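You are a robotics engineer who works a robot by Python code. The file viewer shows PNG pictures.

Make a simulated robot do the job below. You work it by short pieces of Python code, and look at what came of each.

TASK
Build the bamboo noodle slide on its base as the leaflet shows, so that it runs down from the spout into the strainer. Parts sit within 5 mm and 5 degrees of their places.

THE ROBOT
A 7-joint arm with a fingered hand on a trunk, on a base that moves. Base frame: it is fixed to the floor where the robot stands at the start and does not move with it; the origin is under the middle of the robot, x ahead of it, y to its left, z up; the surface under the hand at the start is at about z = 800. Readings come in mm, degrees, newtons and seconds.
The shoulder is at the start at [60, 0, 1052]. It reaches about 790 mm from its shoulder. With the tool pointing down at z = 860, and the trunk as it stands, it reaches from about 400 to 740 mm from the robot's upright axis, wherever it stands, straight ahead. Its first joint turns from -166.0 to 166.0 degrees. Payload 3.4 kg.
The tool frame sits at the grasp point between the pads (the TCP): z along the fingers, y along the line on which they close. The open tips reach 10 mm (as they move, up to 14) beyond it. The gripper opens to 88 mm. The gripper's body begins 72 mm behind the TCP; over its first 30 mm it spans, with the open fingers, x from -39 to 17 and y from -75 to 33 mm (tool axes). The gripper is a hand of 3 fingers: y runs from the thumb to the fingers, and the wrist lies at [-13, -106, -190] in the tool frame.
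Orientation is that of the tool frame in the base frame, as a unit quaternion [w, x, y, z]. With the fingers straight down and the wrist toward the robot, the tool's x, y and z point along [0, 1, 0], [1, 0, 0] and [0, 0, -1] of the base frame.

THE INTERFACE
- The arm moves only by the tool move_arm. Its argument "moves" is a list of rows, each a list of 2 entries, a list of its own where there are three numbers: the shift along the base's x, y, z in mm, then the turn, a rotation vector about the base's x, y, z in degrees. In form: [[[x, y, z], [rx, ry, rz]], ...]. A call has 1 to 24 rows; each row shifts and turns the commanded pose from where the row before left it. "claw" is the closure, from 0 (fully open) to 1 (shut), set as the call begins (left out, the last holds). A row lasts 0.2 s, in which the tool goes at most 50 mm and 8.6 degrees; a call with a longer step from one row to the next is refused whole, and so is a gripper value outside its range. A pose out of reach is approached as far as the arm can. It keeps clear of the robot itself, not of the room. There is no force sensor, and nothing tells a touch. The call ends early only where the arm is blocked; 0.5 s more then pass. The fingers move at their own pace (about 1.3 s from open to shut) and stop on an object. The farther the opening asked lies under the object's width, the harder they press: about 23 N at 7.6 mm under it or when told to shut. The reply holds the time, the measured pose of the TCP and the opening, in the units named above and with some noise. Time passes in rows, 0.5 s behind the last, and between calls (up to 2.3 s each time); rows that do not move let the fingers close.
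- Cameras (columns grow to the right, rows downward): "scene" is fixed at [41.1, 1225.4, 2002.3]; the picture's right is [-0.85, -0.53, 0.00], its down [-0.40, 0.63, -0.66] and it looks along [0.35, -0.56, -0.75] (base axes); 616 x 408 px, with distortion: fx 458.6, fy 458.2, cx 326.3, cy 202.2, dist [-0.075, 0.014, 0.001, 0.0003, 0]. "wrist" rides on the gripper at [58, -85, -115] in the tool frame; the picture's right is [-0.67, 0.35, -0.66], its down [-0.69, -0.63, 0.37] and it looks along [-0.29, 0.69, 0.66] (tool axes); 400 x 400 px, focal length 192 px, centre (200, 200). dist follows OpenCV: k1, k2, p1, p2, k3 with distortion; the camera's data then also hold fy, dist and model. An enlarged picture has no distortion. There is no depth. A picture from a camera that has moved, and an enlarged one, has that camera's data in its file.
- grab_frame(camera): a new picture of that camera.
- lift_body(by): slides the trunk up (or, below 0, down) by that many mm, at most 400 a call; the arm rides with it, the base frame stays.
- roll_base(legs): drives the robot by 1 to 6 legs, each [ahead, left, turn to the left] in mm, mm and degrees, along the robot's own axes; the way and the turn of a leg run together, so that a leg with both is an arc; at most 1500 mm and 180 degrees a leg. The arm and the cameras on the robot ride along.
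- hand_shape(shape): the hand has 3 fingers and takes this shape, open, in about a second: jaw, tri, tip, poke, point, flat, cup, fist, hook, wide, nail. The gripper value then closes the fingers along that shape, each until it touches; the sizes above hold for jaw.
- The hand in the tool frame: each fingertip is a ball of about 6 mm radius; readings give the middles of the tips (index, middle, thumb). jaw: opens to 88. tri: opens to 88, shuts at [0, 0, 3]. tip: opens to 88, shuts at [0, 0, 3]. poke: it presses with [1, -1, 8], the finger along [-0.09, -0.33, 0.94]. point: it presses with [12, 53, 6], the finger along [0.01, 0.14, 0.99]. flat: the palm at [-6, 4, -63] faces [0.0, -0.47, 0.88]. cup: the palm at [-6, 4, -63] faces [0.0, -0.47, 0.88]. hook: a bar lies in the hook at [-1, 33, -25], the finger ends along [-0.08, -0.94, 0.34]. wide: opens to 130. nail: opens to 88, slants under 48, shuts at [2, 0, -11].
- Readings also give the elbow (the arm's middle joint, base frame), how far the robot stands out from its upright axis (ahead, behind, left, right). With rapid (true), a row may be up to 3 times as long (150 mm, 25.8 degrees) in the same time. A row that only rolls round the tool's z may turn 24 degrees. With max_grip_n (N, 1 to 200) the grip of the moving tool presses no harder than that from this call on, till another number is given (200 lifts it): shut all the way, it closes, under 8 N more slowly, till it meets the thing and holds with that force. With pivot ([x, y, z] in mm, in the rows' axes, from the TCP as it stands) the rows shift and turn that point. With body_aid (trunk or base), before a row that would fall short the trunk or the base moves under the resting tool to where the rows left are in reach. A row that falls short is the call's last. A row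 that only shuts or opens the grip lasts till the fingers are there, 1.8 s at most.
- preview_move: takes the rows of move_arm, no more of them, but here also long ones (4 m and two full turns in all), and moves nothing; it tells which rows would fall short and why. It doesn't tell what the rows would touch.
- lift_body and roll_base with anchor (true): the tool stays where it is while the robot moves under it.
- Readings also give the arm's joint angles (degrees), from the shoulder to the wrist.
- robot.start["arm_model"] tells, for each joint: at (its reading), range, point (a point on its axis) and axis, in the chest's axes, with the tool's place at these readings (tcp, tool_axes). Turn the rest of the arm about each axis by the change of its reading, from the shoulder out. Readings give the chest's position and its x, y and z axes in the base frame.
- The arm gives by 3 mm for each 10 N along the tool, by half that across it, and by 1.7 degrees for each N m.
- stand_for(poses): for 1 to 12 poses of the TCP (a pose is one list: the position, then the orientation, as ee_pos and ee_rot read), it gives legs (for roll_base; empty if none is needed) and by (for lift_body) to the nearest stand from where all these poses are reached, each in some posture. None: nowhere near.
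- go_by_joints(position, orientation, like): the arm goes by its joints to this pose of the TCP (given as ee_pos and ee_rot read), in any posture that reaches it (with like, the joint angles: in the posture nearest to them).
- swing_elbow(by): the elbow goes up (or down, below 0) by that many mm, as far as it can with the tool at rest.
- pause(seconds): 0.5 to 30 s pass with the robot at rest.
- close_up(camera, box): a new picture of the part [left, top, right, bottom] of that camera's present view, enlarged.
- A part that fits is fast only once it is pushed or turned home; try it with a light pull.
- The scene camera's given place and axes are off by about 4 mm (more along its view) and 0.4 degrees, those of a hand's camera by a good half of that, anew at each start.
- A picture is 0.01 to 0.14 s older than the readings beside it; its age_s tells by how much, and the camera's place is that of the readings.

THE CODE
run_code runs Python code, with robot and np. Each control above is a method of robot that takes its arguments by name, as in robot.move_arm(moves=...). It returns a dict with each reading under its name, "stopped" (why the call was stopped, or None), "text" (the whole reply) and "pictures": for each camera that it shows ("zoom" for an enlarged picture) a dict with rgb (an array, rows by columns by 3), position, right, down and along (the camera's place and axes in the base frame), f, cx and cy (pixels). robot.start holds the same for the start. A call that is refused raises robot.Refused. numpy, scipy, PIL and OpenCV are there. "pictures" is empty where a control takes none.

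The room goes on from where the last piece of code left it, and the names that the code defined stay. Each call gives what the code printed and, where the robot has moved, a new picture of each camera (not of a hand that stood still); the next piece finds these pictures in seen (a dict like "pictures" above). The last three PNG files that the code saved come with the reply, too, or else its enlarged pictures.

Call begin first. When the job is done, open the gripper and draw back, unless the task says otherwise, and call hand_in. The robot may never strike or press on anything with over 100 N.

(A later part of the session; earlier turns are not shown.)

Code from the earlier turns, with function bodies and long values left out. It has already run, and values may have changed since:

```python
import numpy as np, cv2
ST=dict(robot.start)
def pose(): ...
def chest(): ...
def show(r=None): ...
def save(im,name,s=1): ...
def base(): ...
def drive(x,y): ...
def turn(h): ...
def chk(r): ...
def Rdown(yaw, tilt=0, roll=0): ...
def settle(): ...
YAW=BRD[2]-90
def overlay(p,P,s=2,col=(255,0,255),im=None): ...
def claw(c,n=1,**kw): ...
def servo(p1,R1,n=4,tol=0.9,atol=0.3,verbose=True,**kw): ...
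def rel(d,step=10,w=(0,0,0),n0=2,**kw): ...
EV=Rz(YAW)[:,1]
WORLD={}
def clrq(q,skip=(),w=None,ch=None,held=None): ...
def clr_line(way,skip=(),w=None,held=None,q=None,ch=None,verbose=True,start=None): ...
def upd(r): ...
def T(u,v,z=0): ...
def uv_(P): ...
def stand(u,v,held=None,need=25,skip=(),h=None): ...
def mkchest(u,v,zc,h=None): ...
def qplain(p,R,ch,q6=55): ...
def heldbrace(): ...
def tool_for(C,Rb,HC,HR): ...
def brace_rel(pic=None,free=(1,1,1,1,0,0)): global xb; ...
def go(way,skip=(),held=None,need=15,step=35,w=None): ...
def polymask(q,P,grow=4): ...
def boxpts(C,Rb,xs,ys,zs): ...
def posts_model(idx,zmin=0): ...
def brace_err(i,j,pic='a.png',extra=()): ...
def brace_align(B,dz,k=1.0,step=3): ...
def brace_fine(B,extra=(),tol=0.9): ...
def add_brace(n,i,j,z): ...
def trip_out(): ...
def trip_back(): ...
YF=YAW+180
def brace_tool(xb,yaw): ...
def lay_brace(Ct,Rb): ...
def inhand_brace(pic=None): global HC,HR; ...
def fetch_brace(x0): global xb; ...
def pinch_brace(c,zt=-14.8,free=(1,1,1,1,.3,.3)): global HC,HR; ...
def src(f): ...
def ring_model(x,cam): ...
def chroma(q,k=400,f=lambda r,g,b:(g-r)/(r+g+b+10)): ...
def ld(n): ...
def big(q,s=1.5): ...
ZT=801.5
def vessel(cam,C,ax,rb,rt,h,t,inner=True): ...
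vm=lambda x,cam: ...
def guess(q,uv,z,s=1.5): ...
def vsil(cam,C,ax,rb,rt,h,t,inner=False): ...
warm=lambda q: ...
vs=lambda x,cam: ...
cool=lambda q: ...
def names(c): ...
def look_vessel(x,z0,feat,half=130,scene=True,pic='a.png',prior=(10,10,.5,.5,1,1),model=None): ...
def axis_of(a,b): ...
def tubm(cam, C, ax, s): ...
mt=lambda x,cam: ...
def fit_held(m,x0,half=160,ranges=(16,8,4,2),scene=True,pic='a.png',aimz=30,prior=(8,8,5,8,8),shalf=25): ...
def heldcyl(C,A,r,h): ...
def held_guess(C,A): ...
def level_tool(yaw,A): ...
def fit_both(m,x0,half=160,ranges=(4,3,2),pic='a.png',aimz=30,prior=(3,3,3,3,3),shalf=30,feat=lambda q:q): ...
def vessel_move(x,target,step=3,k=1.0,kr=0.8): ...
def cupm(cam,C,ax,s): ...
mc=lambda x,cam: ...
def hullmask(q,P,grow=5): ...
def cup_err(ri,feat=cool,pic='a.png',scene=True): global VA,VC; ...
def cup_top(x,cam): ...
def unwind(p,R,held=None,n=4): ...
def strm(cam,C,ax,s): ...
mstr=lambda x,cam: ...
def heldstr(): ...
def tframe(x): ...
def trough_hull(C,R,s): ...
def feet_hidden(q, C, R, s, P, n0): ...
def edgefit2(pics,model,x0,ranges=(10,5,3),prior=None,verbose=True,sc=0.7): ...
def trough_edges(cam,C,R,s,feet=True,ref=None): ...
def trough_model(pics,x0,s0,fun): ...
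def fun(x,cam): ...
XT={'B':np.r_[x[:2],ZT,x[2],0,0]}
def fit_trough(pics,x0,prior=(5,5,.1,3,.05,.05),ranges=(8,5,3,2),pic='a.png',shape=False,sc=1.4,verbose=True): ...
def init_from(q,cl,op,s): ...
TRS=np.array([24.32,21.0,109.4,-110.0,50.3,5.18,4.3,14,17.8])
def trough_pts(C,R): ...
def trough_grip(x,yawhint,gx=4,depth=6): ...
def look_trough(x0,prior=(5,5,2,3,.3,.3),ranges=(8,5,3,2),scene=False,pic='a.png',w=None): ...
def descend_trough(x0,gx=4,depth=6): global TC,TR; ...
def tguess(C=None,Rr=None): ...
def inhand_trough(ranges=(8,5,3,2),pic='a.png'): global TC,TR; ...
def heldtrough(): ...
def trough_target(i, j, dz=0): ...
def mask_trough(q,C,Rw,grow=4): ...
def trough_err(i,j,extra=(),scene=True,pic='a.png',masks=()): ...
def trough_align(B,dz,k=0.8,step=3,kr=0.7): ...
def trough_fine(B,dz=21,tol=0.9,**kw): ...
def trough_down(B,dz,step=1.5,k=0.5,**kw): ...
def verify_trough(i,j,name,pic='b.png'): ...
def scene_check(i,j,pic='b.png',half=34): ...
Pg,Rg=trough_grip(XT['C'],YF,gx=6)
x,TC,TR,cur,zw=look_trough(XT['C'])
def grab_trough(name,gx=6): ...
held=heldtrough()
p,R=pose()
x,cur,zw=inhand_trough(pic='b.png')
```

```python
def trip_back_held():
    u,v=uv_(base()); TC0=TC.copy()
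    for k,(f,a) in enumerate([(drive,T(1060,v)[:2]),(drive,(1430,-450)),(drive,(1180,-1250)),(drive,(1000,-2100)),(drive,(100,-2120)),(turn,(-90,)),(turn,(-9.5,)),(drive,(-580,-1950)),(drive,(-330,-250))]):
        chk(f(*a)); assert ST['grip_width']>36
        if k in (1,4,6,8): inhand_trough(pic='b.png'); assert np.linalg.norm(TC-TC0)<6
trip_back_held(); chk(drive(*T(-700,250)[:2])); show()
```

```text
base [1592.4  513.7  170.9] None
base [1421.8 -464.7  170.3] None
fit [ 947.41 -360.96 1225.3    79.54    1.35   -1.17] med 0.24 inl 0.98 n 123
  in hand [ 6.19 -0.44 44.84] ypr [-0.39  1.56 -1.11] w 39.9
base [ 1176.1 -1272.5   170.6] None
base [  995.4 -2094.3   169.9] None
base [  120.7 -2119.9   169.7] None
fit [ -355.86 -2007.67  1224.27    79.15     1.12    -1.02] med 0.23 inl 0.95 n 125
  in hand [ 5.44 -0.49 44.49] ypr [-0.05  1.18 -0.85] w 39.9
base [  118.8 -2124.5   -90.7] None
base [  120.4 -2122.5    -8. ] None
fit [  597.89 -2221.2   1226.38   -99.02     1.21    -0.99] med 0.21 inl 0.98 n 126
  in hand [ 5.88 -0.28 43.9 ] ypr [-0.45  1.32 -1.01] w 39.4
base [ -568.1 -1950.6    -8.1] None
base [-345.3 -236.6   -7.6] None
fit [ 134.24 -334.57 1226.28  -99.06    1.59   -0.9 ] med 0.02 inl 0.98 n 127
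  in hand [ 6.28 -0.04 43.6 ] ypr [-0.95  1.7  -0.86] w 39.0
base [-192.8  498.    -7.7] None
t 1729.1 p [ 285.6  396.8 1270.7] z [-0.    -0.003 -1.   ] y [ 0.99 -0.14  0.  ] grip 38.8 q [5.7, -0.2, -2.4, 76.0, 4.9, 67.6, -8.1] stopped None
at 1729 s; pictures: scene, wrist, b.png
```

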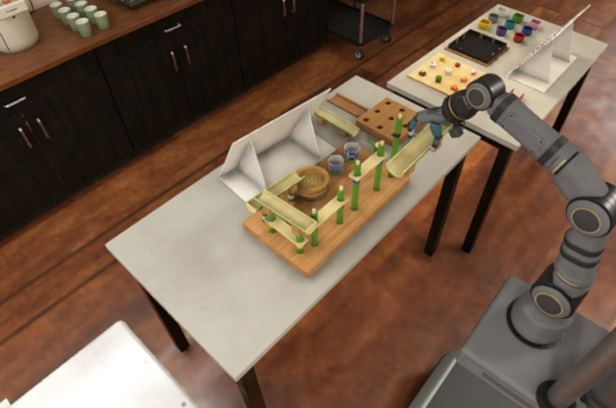

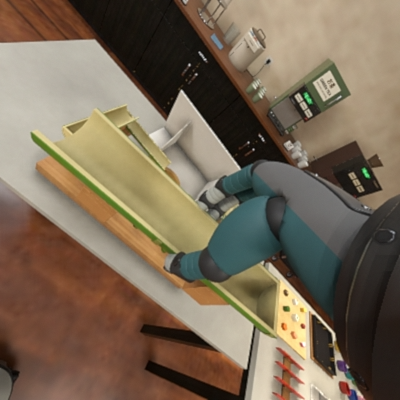

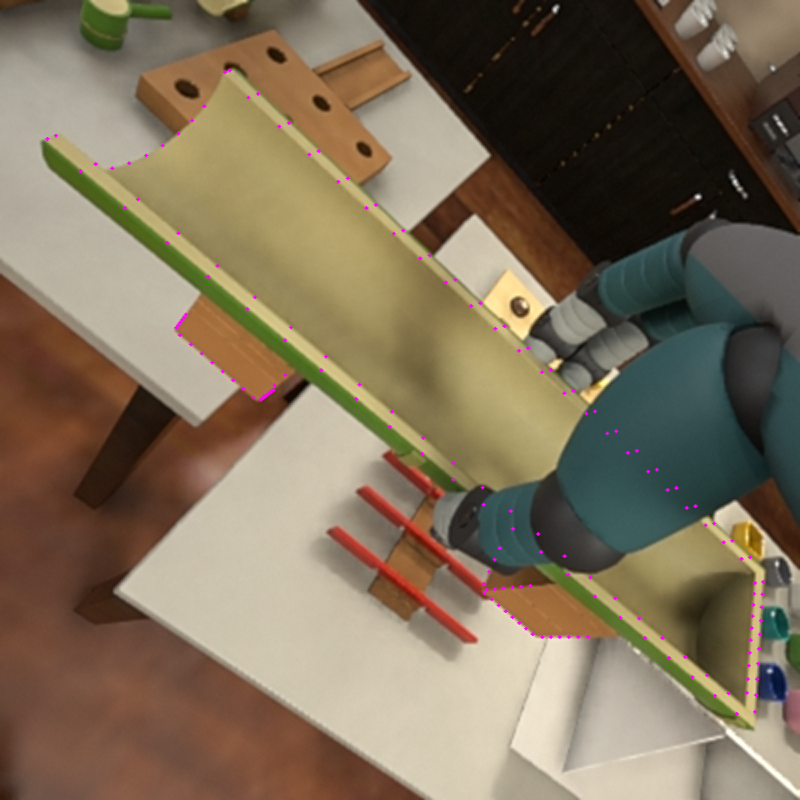

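```python
held=heldtrough()
stand(-550,290,held); show(); print(chest()[0])
x,cur,zw=inhand_trough(pic=None)
i,j=3,4
pt,Rt=tool_for(*trough_target(i,j,17+25),TC,TR); held=heldtrough()
way=[(pt+[0,0,90],Rt),(pt,Rt)]
clr_line(way+[(pt-[0,0,20],Rt)],held=held); clr_line(way+[(pt-[0,0,42],Rt)],w=66)
go(way,held=held,need=8,step=15); settle(); show()
KW=dict(extra=(2,),scene=True,masks=[trough_hull(*trough_target(5,6),TRS)])
B=trough_err(i,j,**KW)
```

```text
roll {'arm': (385.6, 'blueR'), 'hand': (205.8, 'blueR'), 'held': (165.9, 'blueR')}
base [-43.7 509.4  -7.4] None
base [-44.6 508.9  -9.8] None
t 1731.5 p [ 431.3  392.3 1269.7] z [-0.    -0.003 -1.   ] y [ 0.984 -0.176  0.   ] grip 38.7 q [5.7, -0.2, -2.4, 76.0, 4.9, 67.6, -8.2] stopped None
[ -44.7  509.9 1089.3]
fit [ 430.84  398.5  1225.53 -100.83    1.51   -1.27] med 0.24 inl 0.96 n 127
  in hand [ 6.3  -0.41 43.35] ypr [-0.78  1.72 -1.16] w 38.7
clearance {'arm': (190.4, 'blueR'), 'hand': (60.8, 'redL'), 'held': (5.0, 'redR')} ik err 0.0 q [ -4.  11.   2. 102. -10.  29.  11.]
clearance {'arm': (173.2, 'blueR'), 'hand': (54.1, 'redL')} ik err 0.0 q [ -4.  13.   2. 104. -11.  25.  13.]
clearance {'arm': (206.7, 'blueR'), 'hand': (76.3, 'redL'), 'held': (20.8, 'blueR')} ik err 0.0 q [ -3.  10.   3. 100.  -9.  32.  10.]
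t 1736.4 p [ 508.9  464.2 1076.6] z [ 0.016 -0.034 -0.999] y [ 0.989 -0.144  0.021] grip 38.5 q [-3.0, 10.8, 3.0, 99.4, -9.0, 32.0, 9.7] stopped None
fit [ 509.3   468.77 1033.45  -99.02    0.17    0.  ] med 0.14 inl 0.97 n 123
  in hand [ 6.57 -0.32 43.19] ypr [-0.66  2.06 -1.27] w 38.5
  cam off [-0.17  0.79  0.06] [ 0.24  0.93 94.  ] foot errs [ 1.52 -0.33 41.22] [ 0.59 -0.18 41.57] roll 0.0
  scene [  0.24   0.83 134.  ] [ 1.31  0.   41.25] [-0.16  0.24 41.54]
at 1736 s; pictures: scene, wrist, a.png
```

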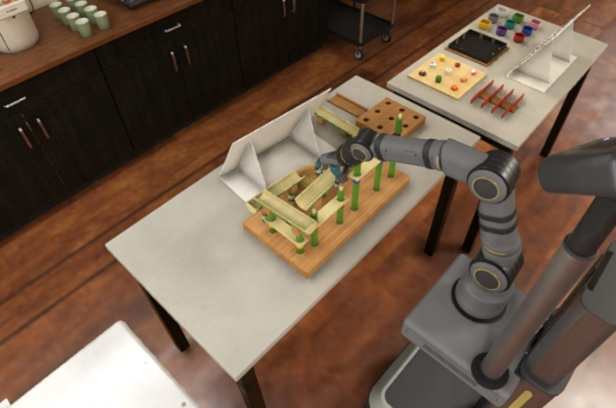

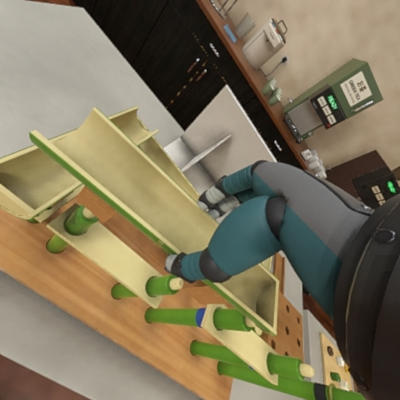

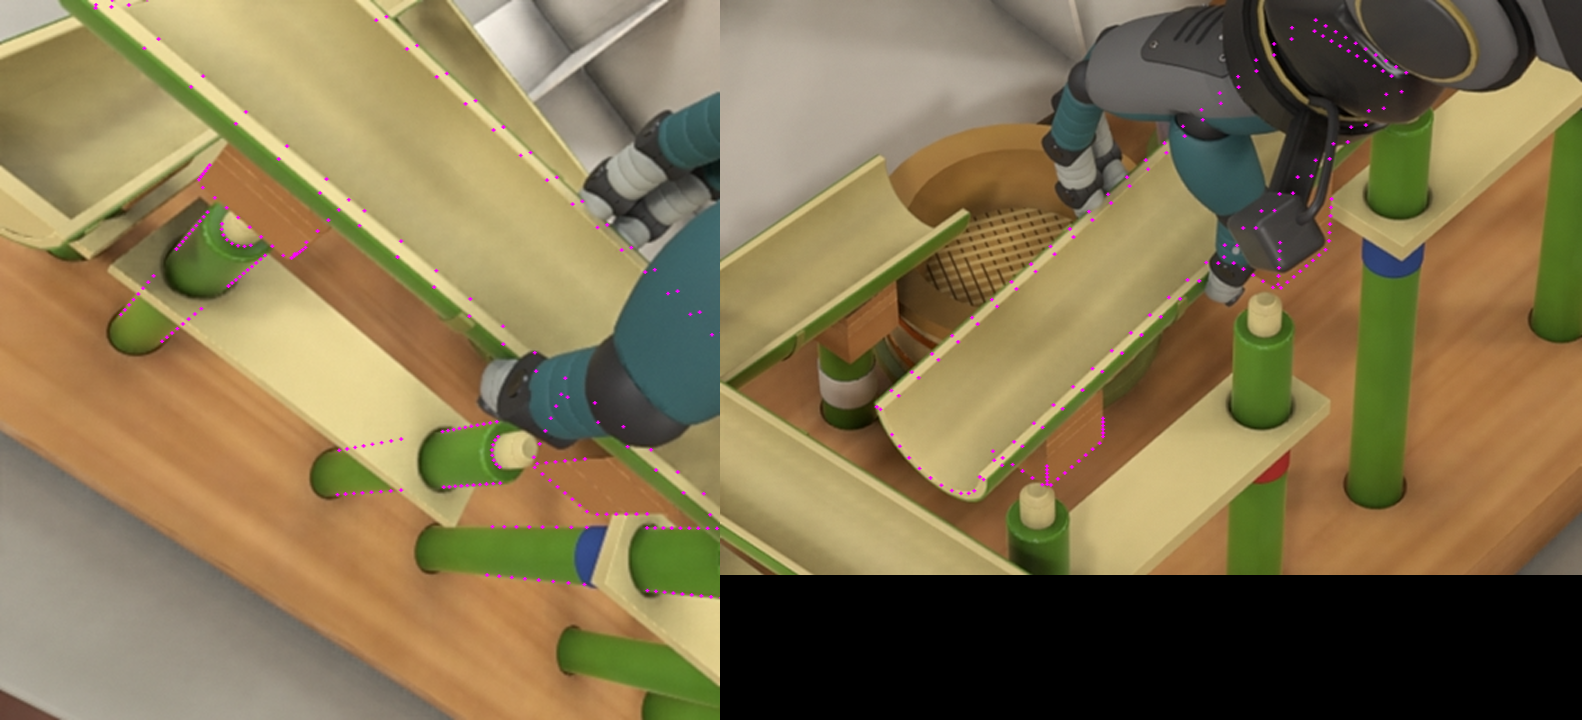

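```python
B=trough_fine(B,**KW)
assert max(np.linalg.norm(e[:2]) for e in B['e'])<1.3
B=trough_down(B,9.5,**KW)
```

```text
fit [ 508.85  468.33 1013.72 -100.03    0.78   -0.23] med 0.21 inl 0.90 n 124
  in hand [ 7.17 -0.77 42.92] ypr [-1.22  2.56 -1.6 ] w 38.4
  cam off [ 0.29 -0.11 -0.  ] [ 0.28  0.93 61.  ] foot errs [-0.44  0.32 20.9 ] [ 0.72  0.1  22.54] roll -0.2
  scene [  0.31   0.78 133.  ] [-0.47  1.44 20.93] [ 0.44  1.27 22.51]
fit [ 507.73  467.45 1012.7   -98.4     0.15    0.1 ] med 0.13 inl 0.95 n 125
  in hand [ 6.31 -0.74 42.85] ypr [-0.09  2.44 -1.56] w 38.4
  cam off [-0.48  0.12 -0.  ] [ 0.25  0.94 64.  ] foot errs [ 0.9  -1.08 20.54] [-1.32 -0.73 20.85] roll 0.1
  scene [  0.26   0.85 133.  ] [ 0.56  0.16 20.52] [-1.5   0.49 20.87]
fit [ 509.05  467.3  1013.08  -99.08    0.06    0.11] med 0.21 inl 0.94 n 124
  in hand [ 6.3  -0.72 42.85] ypr [-0.11  2.4  -1.57] w 38.4
  cam off [ 0.6  -0.42  0.  ] [ 0.28  0.95 62.  ] foot errs [ 0.44 -0.58 21.01] [-0.36 -0.45 21.15] roll 0.1
  scene [  0.28   0.81 128.  ] [-0.31  0.53 21.01] [-0.69  0.6  21.16]
fit [ 508.5   467.89 1002.14  -98.95    0.44    0.62] med 0.12 inl 0.96 n 123
  in hand [ 6.64 -0.72 42.6 ] ypr [-0.08  2.78 -1.02] w 38.8
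  cam off [-0.08  0.05  0.  ] [ 0.25  0.96 55.  ] foot errs [ 0.7  -0.47  9.68] [-0.37 -0.3  10.61] roll 0.6
  scene [  0.29   0.85 128.  ] [ 0.31 -0.    9.65] [-0.16  0.07 10.63]
at 1744 s; pictures: scene, wrist, a.png
```

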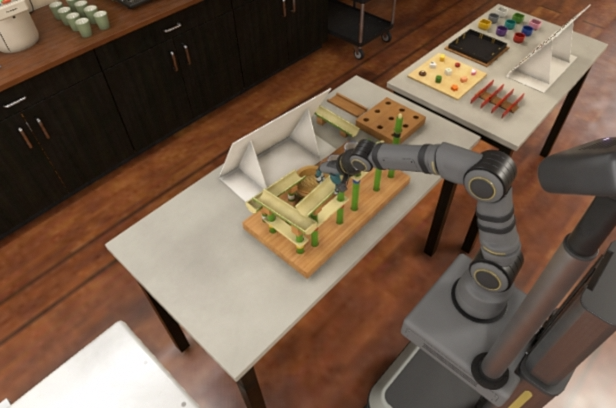

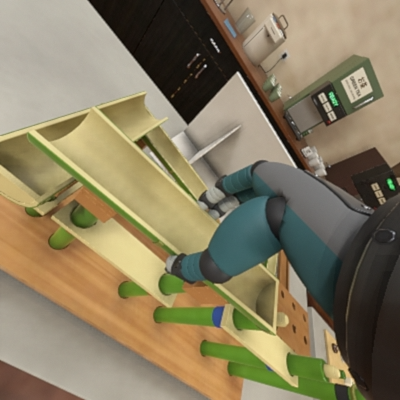

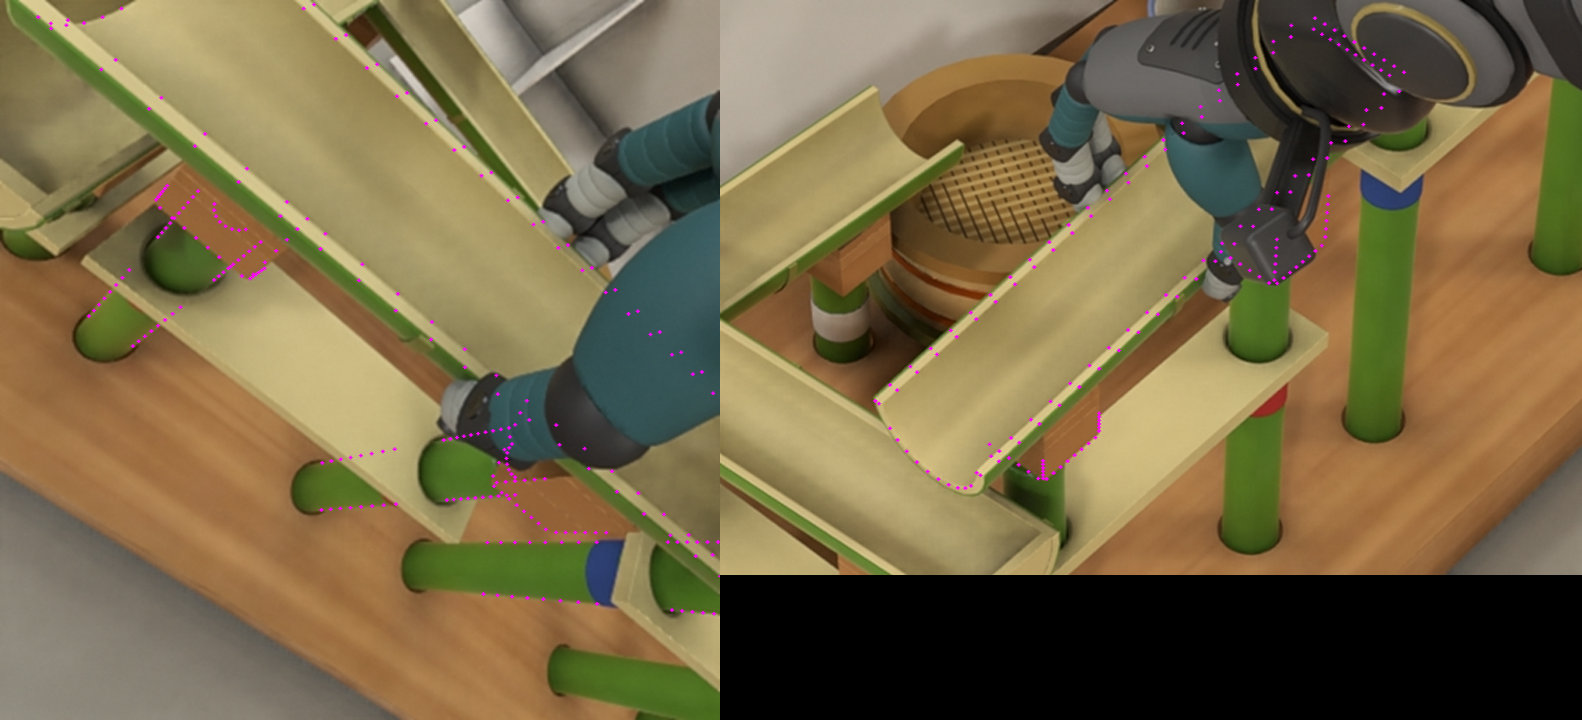

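```python
B=trough_down(B,6,**KW)
B=trough_down(B,np.mean([e[2] for e in B['e']])+0.3,**KW)
z0=TC[2]; B=trough_down(B,1.8,k=0,step=1,**KW)
assert max(e[2] for e in B['e'])<2.5
claw(0.22,3); rel([0,0,30],6); rel([0,0,70],15)
WORLD['trRed']=trough_pts(*trough_target(3,4))
go([(T(-60,240,1220),Rdown(YAW))],step=25); settle(); show()
scene_check(3,4)
```

```text
fit [507.62 469.09 997.75 -99.06   0.31   0.58] med 0.16 inl 0.97 n 123
  in hand [ 6.65 -0.75 42.51] ypr [-0.09  2.72 -1.02] w 38.8
  cam off [-1.08  0.57  0.  ] [ 0.26  0.92 52.  ] foot errs [0.7  0.22 5.43] [-0.14  0.35  6.07] roll 0.6
  scene [  0.25   0.87 122.  ] [0.2  0.78 5.39] [-0.34  0.87  6.1 ]
fit [505.96 467.97 993.   -99.11   0.2    0.24] med 0.22 inl 0.91 n 124
  in hand [ 6.9  -1.05 42.27] ypr [-0.18  2.57 -1.34] w 38.8
  cam off [-1.16 -0.18 -0.  ] [ 0.25  0.95 41.  ] foot errs [-0.93 -0.14  0.79] [-1.67 -0.02  1.21] roll 0.2
  scene [  0.25   0.91 123.  ] [-1.45  1.01  0.76] [-2.11  1.12  1.23]
fit [506.95 466.74 993.12 -99.21   0.28   0.05] med 0.23 inl 0.90 n 125
  in hand [ 6.87 -1.31 41.76] ypr [-0.24  2.59 -1.71] w 39.0
  cam off [-0.64 -0.78  0.  ] [ 0.28  0.93 41.  ] foot errs [-0.56 -0.76  0.83] [-1.1  -0.68  1.42] roll 0.1
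  scene [  0.24   0.91 119.  ] [-1.14  1.    0.78] [-1.79  1.1   1.45]
claw 0.22 w 67.7 [[5.2, 40.3, 2.8], [-9.4, 39.3, 3.4], [-0.2, -41.1, 2.7]] None
clearance {'arm': (255.4, 'trRed'), 'hand': (90.7, 'trRed')} ik err 0.0 q [  6.  -2.  -5.  88.   7.  58. -13.]
t 1756.3 p [ 432.7  380.7 1219.2] z [-0.003  0.003 -1.   ] y [ 0.986 -0.166 -0.003] grip 67.7 q [6.3, -1.8, -4.0, 87.4, 7.4, 58.2, -12.4] stopped None
scene 3 4 [-0.34 -0.28  0.44  0.25  0.23  0.02] [  0.09   0.98 166.  ]
at 1756 s; pictures: scene, wrist, a.png, b.png
```

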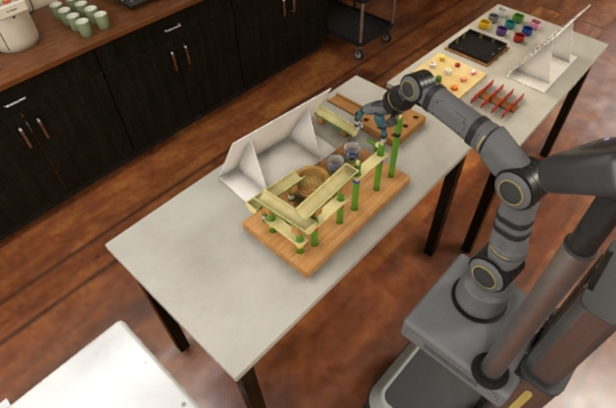

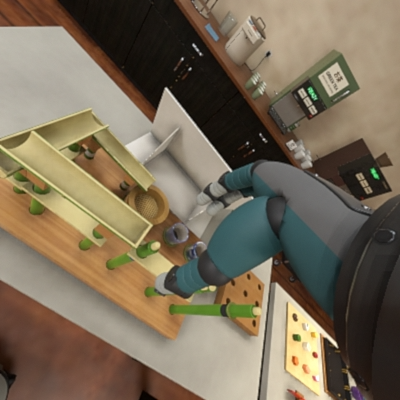

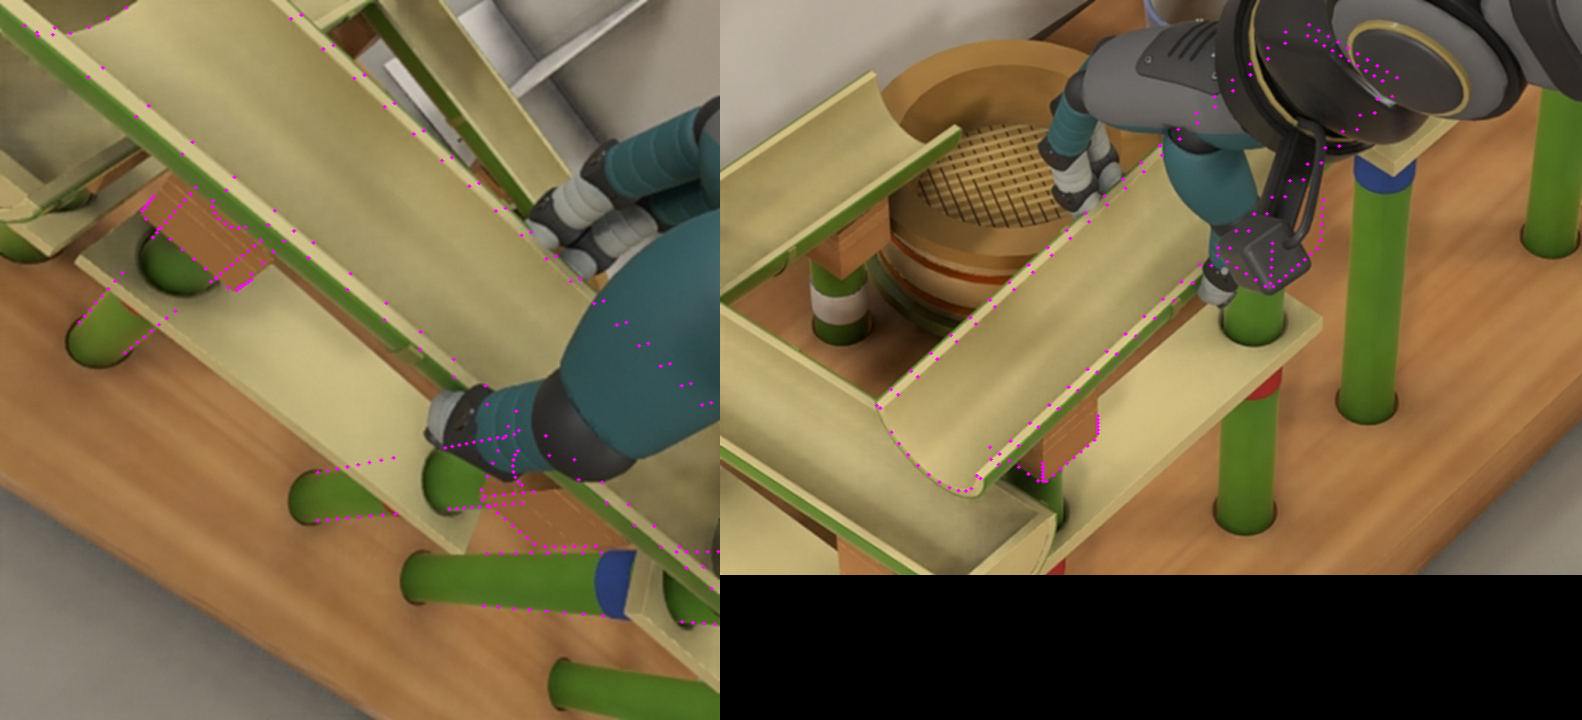

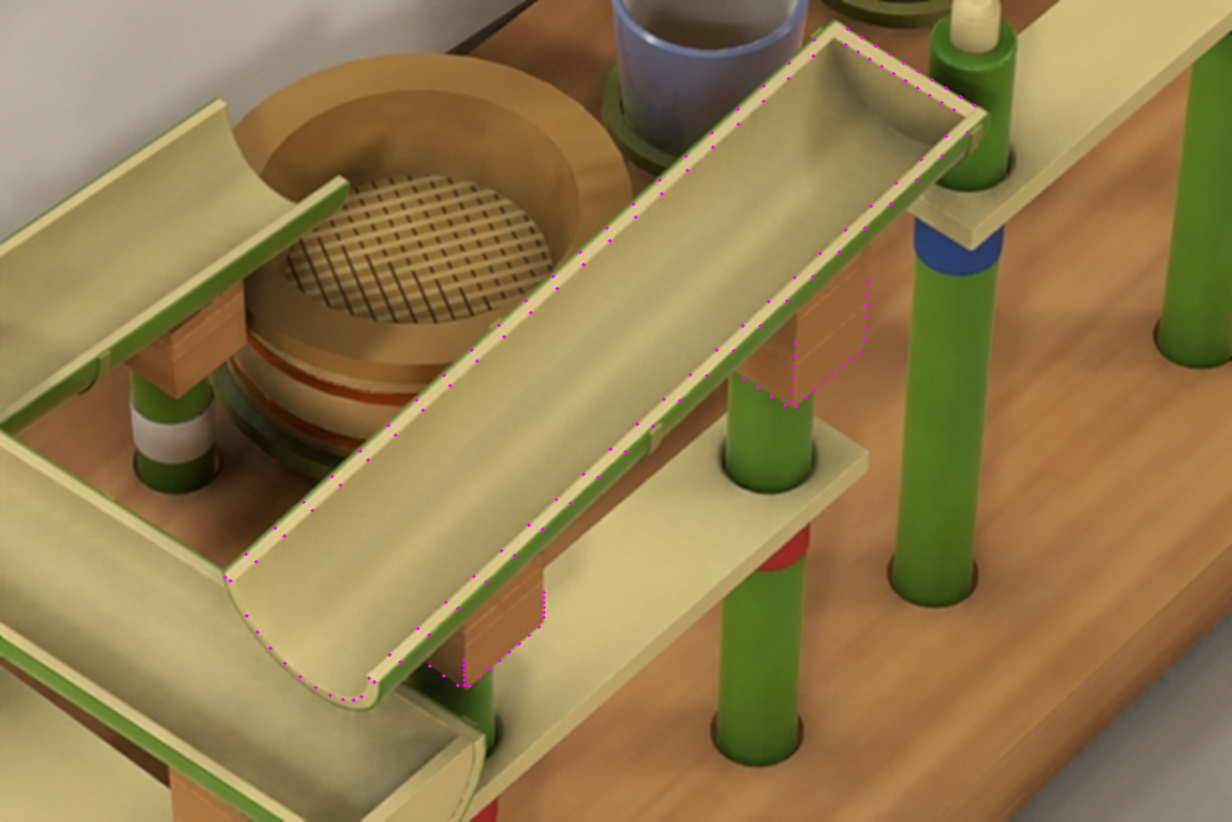

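```python
Pg,Rg=trough_grip(XT['R'],YAW+90,gx=7); print(uv_(Pg))
out=[]
for u in (830,880,930):
  for v in (-450,-380,-300,-200):
    for zc in (1017,1070):
        ch=mkchest(u,v,zc,YF); q,e1,e2=qplain(Pg,Rg,ch)
        if e1<.5 and e2<.3: print(u,v,zc,clrq(q,('trR',),77,ch),q.round())
go([(T(-100,250,1260),Rdown(YAW))],step=25); show()
trip_out(); show(); print(uv_(base()))
```

```text
[358.375 -98.296]
830 -450 1017 {'arm': (144.7, 'leaflet'), 'hand': (37.1, 'table')} [  5.  46. -38.  86.  -8.  33.  65.]
830 -450 1070 {'arm': (145.0, 'leaflet'), 'hand': (37.1, 'table')} [  3.  55. -41.  86.   0.  28.  63.]
830 -380 1017 {'arm': (143.1, 'leaflet'), 'hand': (37.1, 'table')} [-11.  43. -45.  97.  -8.  33.  72.]
830 -380 1070 {'arm': (143.9, 'leaflet'), 'hand': (37.1, 'table')} [-12.  53. -47.  97.   3.  27.  68.]
830 -300 1017 {'arm': (141.5, 'leaflet'), 'hand': (37.1, 'table')} [-27.  40. -50. 105. -10.  36.  82.]
830 -300 1070 {'arm': (142.4, 'leaflet'), 'hand': (37.1, 'table')} [-28.  52. -52. 105.   4.  30.  76.]
830 -200 1017 {'arm': (140.0, 'leaflet'), 'hand': (37.1, 'table')} [-42.  38. -50. 108. -13.  44.  96.]
830 -200 1070 {'arm': (140.6, 'leaflet'), 'hand': (37.1, 'table')} [-45.  51. -53. 108.   2.  37.  89.]
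880 -450 1017 {'arm': (144.1, 'leaflet'), 'hand': (37.1, 'table')} [ 10.  53. -32.  70. -10.  42.  67.]
880 -450 1070 {'arm': (143.9, 'leaflet'), 'hand': (37.1, 'table')} [  8.  61. -35.  70.  -5.  37.  69.]
880 -380 1017 {'arm': (142.7, 'leaflet'), 'hand': (37.1, 'table')} [ -4.  49. -38.  82. -10.  41.  75.]
880 -380 1070 {'arm': (142.7, 'leaflet'), 'hand': (37.1, 'table')} [ -6.  57. -40.  82.  -3.  36.  74.]
880 -300 1017 {'arm': (141.3, 'leaflet'), 'hand': (37.1, 'table')} [-18.  45. -41.  90. -11.  43.  83.]
880 -300 1070 {'arm': (141.5, 'leaflet'), 'hand': (37.1, 'table')} [-20.  55. -44.  90.  -3.  37.  82.]
880 -200 1017 {'arm': (140.1, 'leaflet'), 'hand': (37.1, 'table')} [-32.  44. -42.  93. -12.  50.  95.]
880 -200 1070 {'arm': (140.3, 'leaflet'), 'hand': (37.1, 'table')} [-34.  53. -45.  93.  -3.  44.  93.]
930 -450 1017 {'arm': (143.9, 'leaflet'), 'hand': (37.1, 'table')} [ 15.  64. -26.  47. -11.  54.  69.]
930 -450 1070 {'arm': (143.3, 'leaflet'), 'hand': (37.1, 'table')} [ 15.  70. -28.  47. -10.  49.  71.]
930 -380 1017 {'arm': (142.5, 'leaflet'), 'hand': (37.1, 'table')} [  3.  57. -31.  63. -11.  51.  76.]
930 -380 1070 {'arm': (142.2, 'leaflet'), 'hand': (37.1, 'table')} [  2.  64. -33.  63.  -8.  46.  78.]
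930 -300 1017 {'arm': (141.3, 'leaflet'), 'hand': (37.1, 'table')} [-10.  53. -35.  72. -11.  51.  83.]
930 -300 1070 {'arm': (141.1, 'leaflet'), 'hand': (37.1, 'table')} [-11.  60. -37.  72.  -7.  46.  85.]
930 -200 1017 {'arm': (140.3, 'leaflet'), 'hand': (37.1, 'table')} [-24.  52. -36.  76. -11.  57.  93.]
930 -200 1070 {'arm': (140.2, 'leaflet'), 'hand': (37.1, 'table')} [-25.  59. -38.  76.  -6.  52.  94.]
clearance {'arm': (355.9, 'blueR'), 'hand': (165.7, 'blueR')} ik err 0.0 q [  6.  -9.  -3.  87.   6.  65. -11.]
t 1757.4 p [ 393.3  397.6 1260.5] z [ 0.  0. -1.] y [ 0.986 -0.166  0.   ] grip 67.7 q [6.1, -9.0, -3.5, 87.1, 5.9, 65.4, -10.5] stopped None
base [-211.   537.6   -9.5] None
base [-329.1 -244.9   -9.3] None
base [ -575.  -1978.3    -8.9] None
base [   82.5 -2117.2    -9.2] None
base [   82.9 -2122.8   -98.9] None
base [   82.8 -2119.5   169.6] None
base [ 1000.9 -2095.9   170.1] None
base [ 1183.3 -1251.8   169.6] None
base [1428.6 -439.9  170.7] None
t 1798.9 p [ 987.3 -327.5 1260.7] z [-0.003  0.    -1.   ] y [-0.987  0.158  0.003] grip 67.7 q [6.1, -9.0, -3.5, 87.1, 6.0, 65.3, -10.5] stopped None
[1057.034 -404.388]
at 1799 s; pictures: scene, wrist
```

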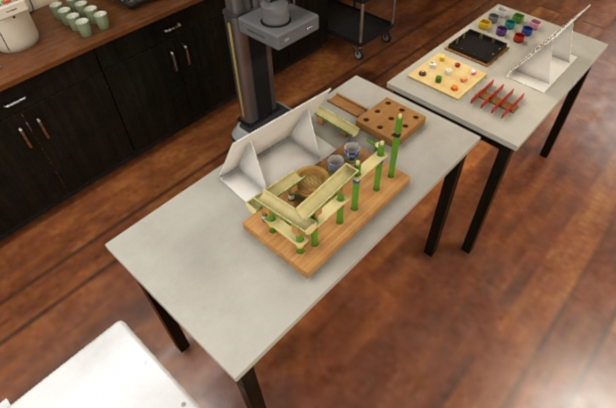

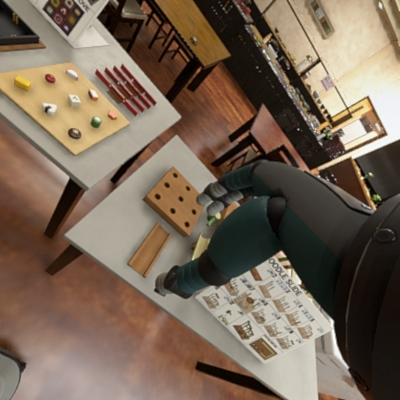

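```python
stand(880,-280,h=YF); upd(robot.lift_body(by=-50)); claw(0.14,1)
Pg,Rg=trough_grip(XT['R'],YAW+90,gx=7)
way=[(T(370,-200,1100),Rdown(YF-45)),(Pg+[0,-25,160],Rg),(Pg+[0,0,100],Rg)]
clr_line(way+[(Pg,Rg)],skip=('trR',))
go(way,step=25); settle(); show()
x,TC,TR,cur,zw=look_trough(XT['R'],ranges=(10,5,3,2)); print(TC,TR.round(3))
im=overlay(cur,np.vstack([WORLD['leaflet'][::7],WORLD['gussets'][::5]]),2); save(im,'b.png')
```

```text
roll {'arm': (343.2, 'table'), 'hand': (298.2, 'leaflet')}
base [1271.6 -286.8  171.4] None
claw 0.14 w 74.3 [[4.9, 43.6, 3.5], [-8.9, 44.0, 3.2], [0.2, -44.0, 2.4]] None
clearance {'arm': (139.7, 'leaflet'), 'hand': (28.1, 'leaflet')} ik err 0.0 q [  6.  39.  -6.  93. -45.  49. 108.]
clearance {'arm': (166.9, 'leaflet'), 'hand': (30.6, 'leaflet')} ik err 0.0 q [  8.  28.  -4.  89. -40.  60.  97.]
t 1808.1 p [792.  -20.9 948.7] z [-0.    -0.002 -1.   ] y [ 0.108  0.994 -0.002] grip 74.4 q [8.4, 27.9, -2.9, 90.1, -40.8, 59.4, 97.1] stopped None
fit [783.89 -18.16 802.79  -6.64   0.05  -0.12] med 0.02 inl 1.00 n 128
[  7.453   3.168 146.562] [[-1.    -0.007  0.003]
 [-0.007  1.    -0.   ]
 [-0.003 -0.    -1.   ]]
at 1808 s; pictures: scene, wrist, a.png, b.png
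```

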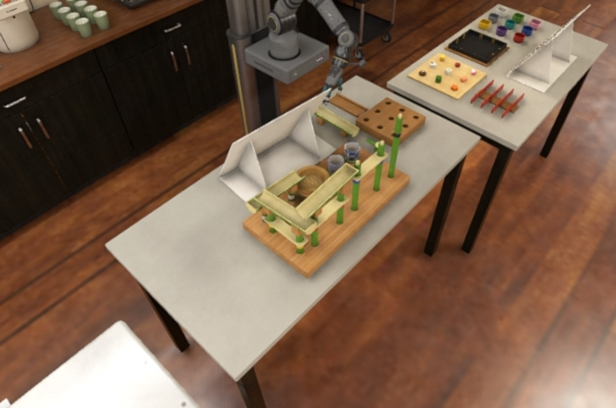

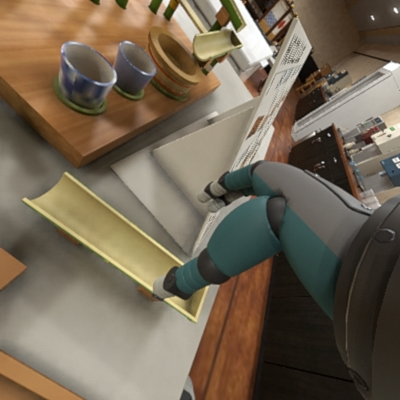

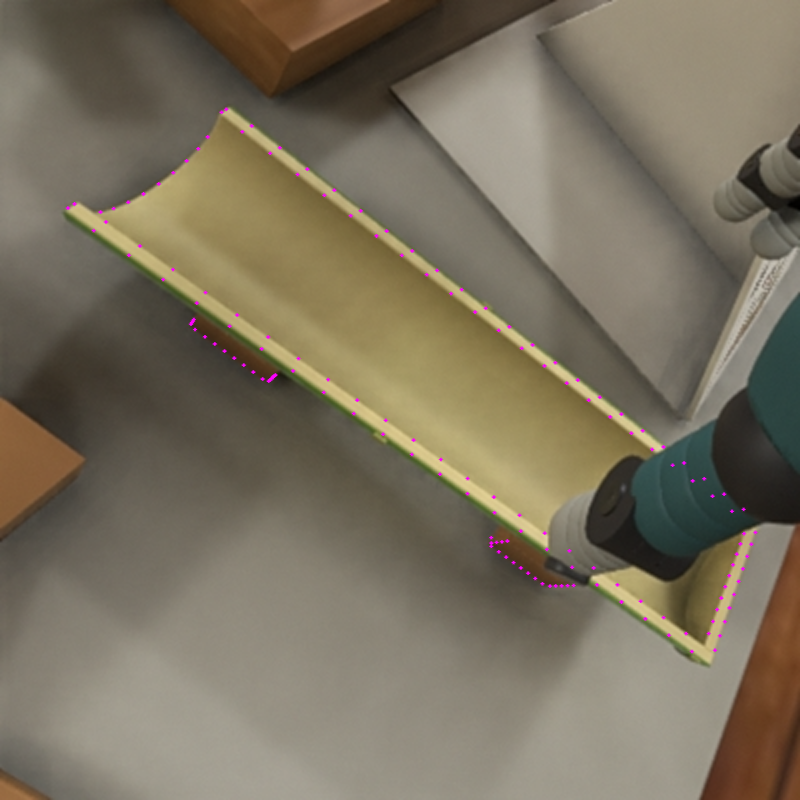

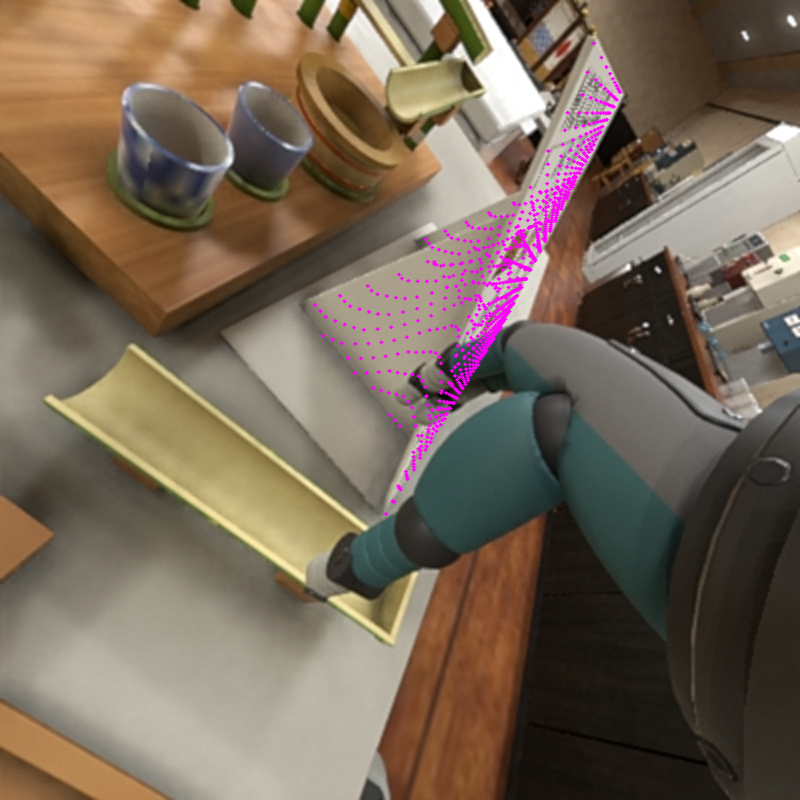

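```python
XT['R']=np.r_[x[:2],ZT,x[3],0,0]; claw(0.2,1)
Pg,Rg=trough_grip(XT['R'],YAW+90,gx=7)
go([(Pg+[0,0,45],Rg)],step=15,skip=('trR',)); settle()
grab_trough('R',gx=7)
```

```text
claw 0.2 w 69.9 [[4.5, 40.9, 3.7], [-9.1, 40.6, 3.1], [-0.6, -41.9, 3.6]] None
clearance {'arm': (145.4, 'leaflet'), 'hand': (25.7, 'leaflet')} ik err 0.0 q [  8.  34.  -4.  92. -43.  54. 103.]
fit [784.88 -20.6  802.14  -6.6    0.04  -0.12] med 0.00 inl 1.00 n 122
  rim point off [-1.88  0.74 46.63] yaw -0.09
fit [784.98 -19.44 803.6   -6.56   0.16   0.02] med 0.23 inl 1.00 n 118
  rim point off [-1.26 -0.08 -0.62] yaw -0.13
t 1813.2 p [789.8 -19.7 850.2] z [-0.004 -0.002 -1.   ] y [ 0.118  0.993 -0.002] grip 69.8 q [6.2, 39.5, -6.1, 92.2, -44.7, 48.7, 107.6] stopped None
claw 0.45 w 49.0 [[4.8, 31.0, 3.8], [-9.1, 29.1, 2.8], [-1.1, -31.1, 3.3]] None
claw 0.75 w 40.7 [[5.0, 26.4, 4.2], [-9.5, 26.7, 3.1], [0.5, -26.5, 3.0]] None
fit [785.18 -20.41 804.54  -6.23  -0.04  -0.91] med 0.02 inl 1.00 n 123
  in hand [ 4.32 -1.06 45.47] ypr [ 0.47 -0.29 -0.84] w 40.4
t 1818.1 p [789.6 -18.9 861.2] z [-0.004 -0.002 -1.   ] y [ 0.118  0.993 -0.002] grip 40.4 q [7.8, 37.8, -3.9, 92.3, -45.4, 50.5, 107.1] stopped None
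fit [784.96 -21.43 814.6   -6.16   0.    -0.87] med 0.02 inl 1.00 n 123
  in hand [ 4.31 -1.04 45.44] ypr [ 0.46 -0.3  -0.79] w 40.4
at 1818 s; pictures: scene, wrist, a.png
```

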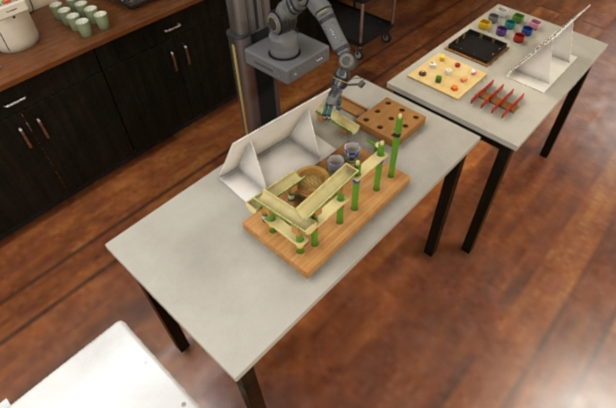

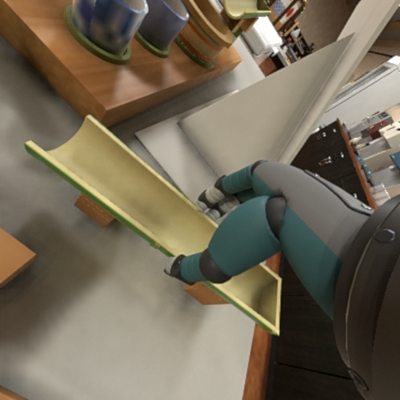

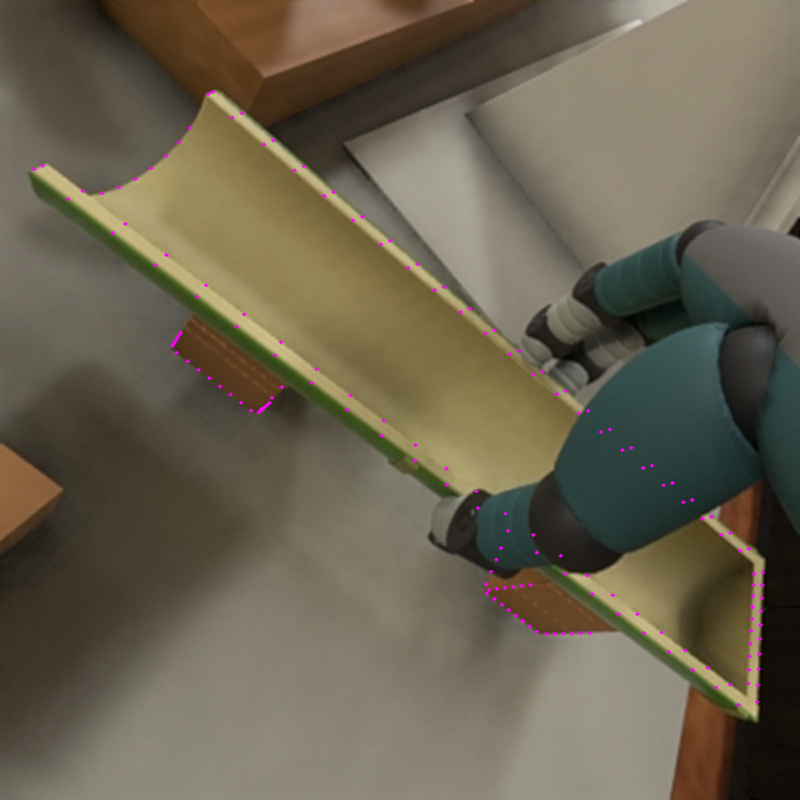

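```python
held=heldtrough(); p,R=pose()
go([(p+[0,0,70]-EV*10,R),(T(365,-190,1050),R),(T(380,-230,1150),Rdown(YF-45)),(T(395,-250,1220),Rdown(YF))],held=held,need=8,step=16); upd(robot.lift_body(by=50)); show(); print(chest()[0])
x,cur,zw=inhand_trough(pic='b.png')
trip_back_held(); chk(drive(*T(-700,100)[:2])); show()
```

```text
clearance {'arm': (143.7, 'leaflet'), 'hand': (38.2, 'leaflet'), 'held': (25.1, 'rack')} ik err 0.0 q [ 6. -3. -3. 79.  5. 67. -8.]
t 1828.8 p [ 801.7 -177.3 1267.9] z [-0.001  0.007 -1.   ] y [-0.986  0.165  0.002] grip 40.3 q [9.2, -2.6, 1.1, 78.8, 4.6, 67.0, -8.0] stopped None
[1270.8 -285.8 1089. ]
fit [ 802.92 -182.98 1222.04   80.8    -0.88   -0.99] med 0.22 inl 0.98 n 123
  in hand [ 4.5  -1.29 45.61] ypr [ 0.37 -0.52 -1.1 ] w 40.3
base [1449.3 -316.8  171.5] None
base [1425.9 -449.2  171.1] None
fit [ 961.82 -349.99 1222.59   81.18   -0.92   -0.3 ] med 0.19 inl 0.97 n 118
  in hand [ 4.75 -1.04 45.48] ypr [ 0.48 -0.59 -0.44] w 40.6
base [ 1183.3 -1252.7   171.5] None
base [  992.1 -2097.7   170.6] None
base [   78.8 -2122.5   170.9] None
fit [ -386.29 -2020.74  1223.66    80.86     1.43    -0.62] med 0.22 inl 0.97 n 124
  in hand [ 5.79 -1.05 44.79] ypr [ 0.45  1.85 -0.69] w 40.0
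base [   85.7 -2119.6   -90.6] None
base [   83.1 -2123.1   -10.1] None
fit [  548.52 -2231.63  1222.87   -99.71     0.74     0.07] med 0.23 inl 0.98 n 124
  in hand [ 5.79 -0.37 45.14] ypr [ 0.9   1.1  -0.03] w 39.5
base [ -588.  -1943.9   -10.4] None
base [-319.6 -232.2  -11.1] None
fit [ 149.24 -350.35 1222.2  -101.34    0.16    0.08] med 0.03 inl 1.00 n 124
  in hand [ 5.27 -0.24 45.31] ypr [ 0.37  0.53 -0.07] w 39.2
base [-218.5  356.   -10.7] None
t 1870.1 p [ 246.4  233.  1268.6] z [-0.001 -0.008 -1.   ] y [ 0.98  -0.198  0.001] grip 39.2 q [9.2, -2.4, 1.1, 78.5, 4.6, 67.1, -7.9] stopped None
at 1870 s; pictures: scene, wrist, b.png
```

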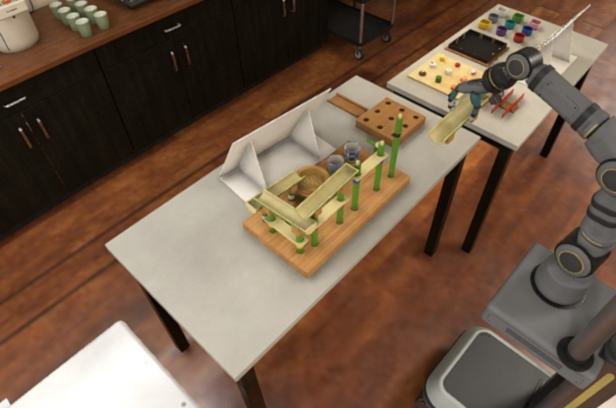

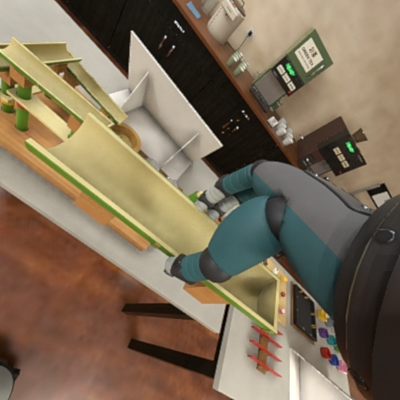

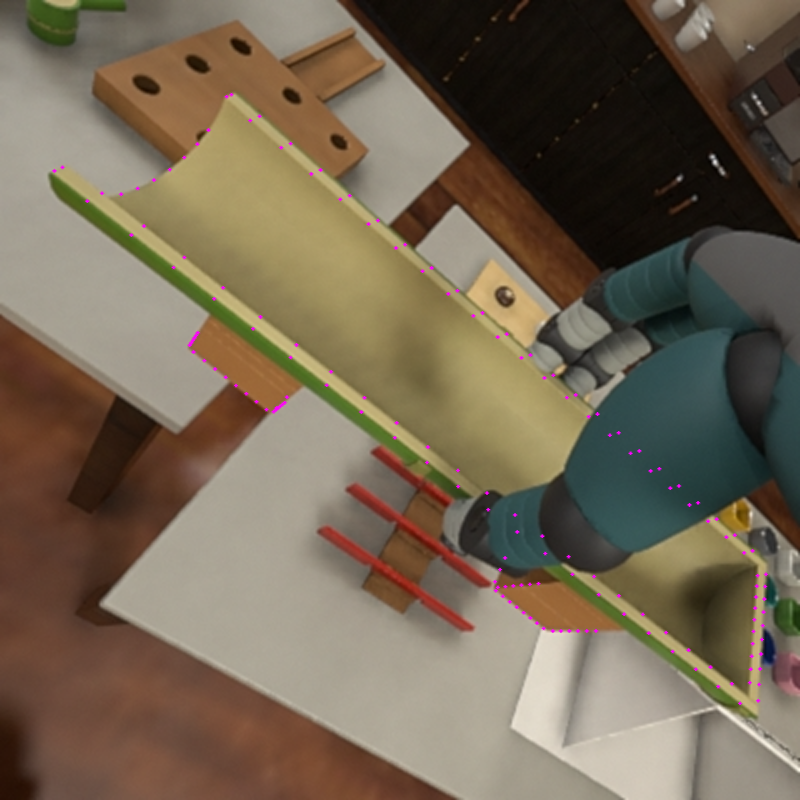

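```python
held=heldtrough()
stand(-550,110,held); show(); print(chest()[0])
x,cur,zw=inhand_trough(pic=None)
i,j=1,2
pt,Rt=tool_for(*trough_target(i,j,17+25),TC,TR); held=heldtrough()
way=[(pt+[0,0,90],Rt),(pt,Rt)]
clr_line(way+[(pt-[0,0,20],Rt)],held=held); clr_line(way+[(pt-[0,0,42],Rt)],w=66)
go(way,held=held,need=8,step=15); settle(); show()
KW=dict(extra=(0,),scene=True,masks=[trough_hull(*trough_target(3,4),TRS)])
B=trough_err(i,j,**KW)
```

```text
roll {'arm': (338.1, 'black'), 'hand': (153.3, 'black'), 'held': (115.6, 'black')}
base [-67.9 329.8 -10.7] None
t 1871.8 p [ 396.5  210.  1268.5] z [-0.001 -0.008 -1.   ] y [ 0.98  -0.197  0.001] grip 39.2 q [9.2, -2.4, 1.1, 78.5, 4.6, 67.1, -7.9] stopped None
[ -67.9  332.1 1089.1]
fit [ 397.85  213.93 1222.62 -100.82    0.28   -0.02] med 0.20 inl 0.98 n 124
  in hand [ 5.28 -0.21 45.29] ypr [ 0.35  0.57 -0.08] w 39.2
clearance {'arm': (191.0, 'black'), 'hand': (58.5, 'blueL'), 'held': (3.0, 'blueL')} ik err 0.0 q [ 1.  8.  6. 96. -6. 39.  7.]
clearance {'arm': (174.0, 'black'), 'hand': (52.5, 'blueL')} ik err 0.0 q [ 1.  9.  6. 99. -6. 35.  7.]
clearance {'arm': (207.1, 'black'), 'hand': (73.7, 'blueL'), 'held': (22.3, 'blueL')} ik err 0.0 q [ 2.  7.  6. 93. -5. 43.  6.]
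t 1876.1 p [ 474.7  270.4 1130.3] z [ 0.001 -0.01  -1.   ] y [ 0.985 -0.17   0.002] grip 39.3 q [1.6, 7.7, 6.4, 92.4, -5.1, 43.1, 6.0] stopped None
fit [ 474.41  275.75 1085.71 -100.81   -0.3    -0.63] med 0.12 inl 0.96 n 126
  in hand [ 5.63 -0.62 44.93] ypr [-1.    0.2  -0.58] w 39.3
  cam off [-0.28  0.3   0.02] [ 0.27  0.92 72.  ] foot errs [-3.04 -0.19 42.31] [-0.27 -0.69 41.68] roll -0.6
  scene [  0.2    0.89 138.  ] [-3.42 -0.4  42.36] [-0.66 -0.9  41.62]
at 1876 s; pictures: scene, wrist, a.png
```

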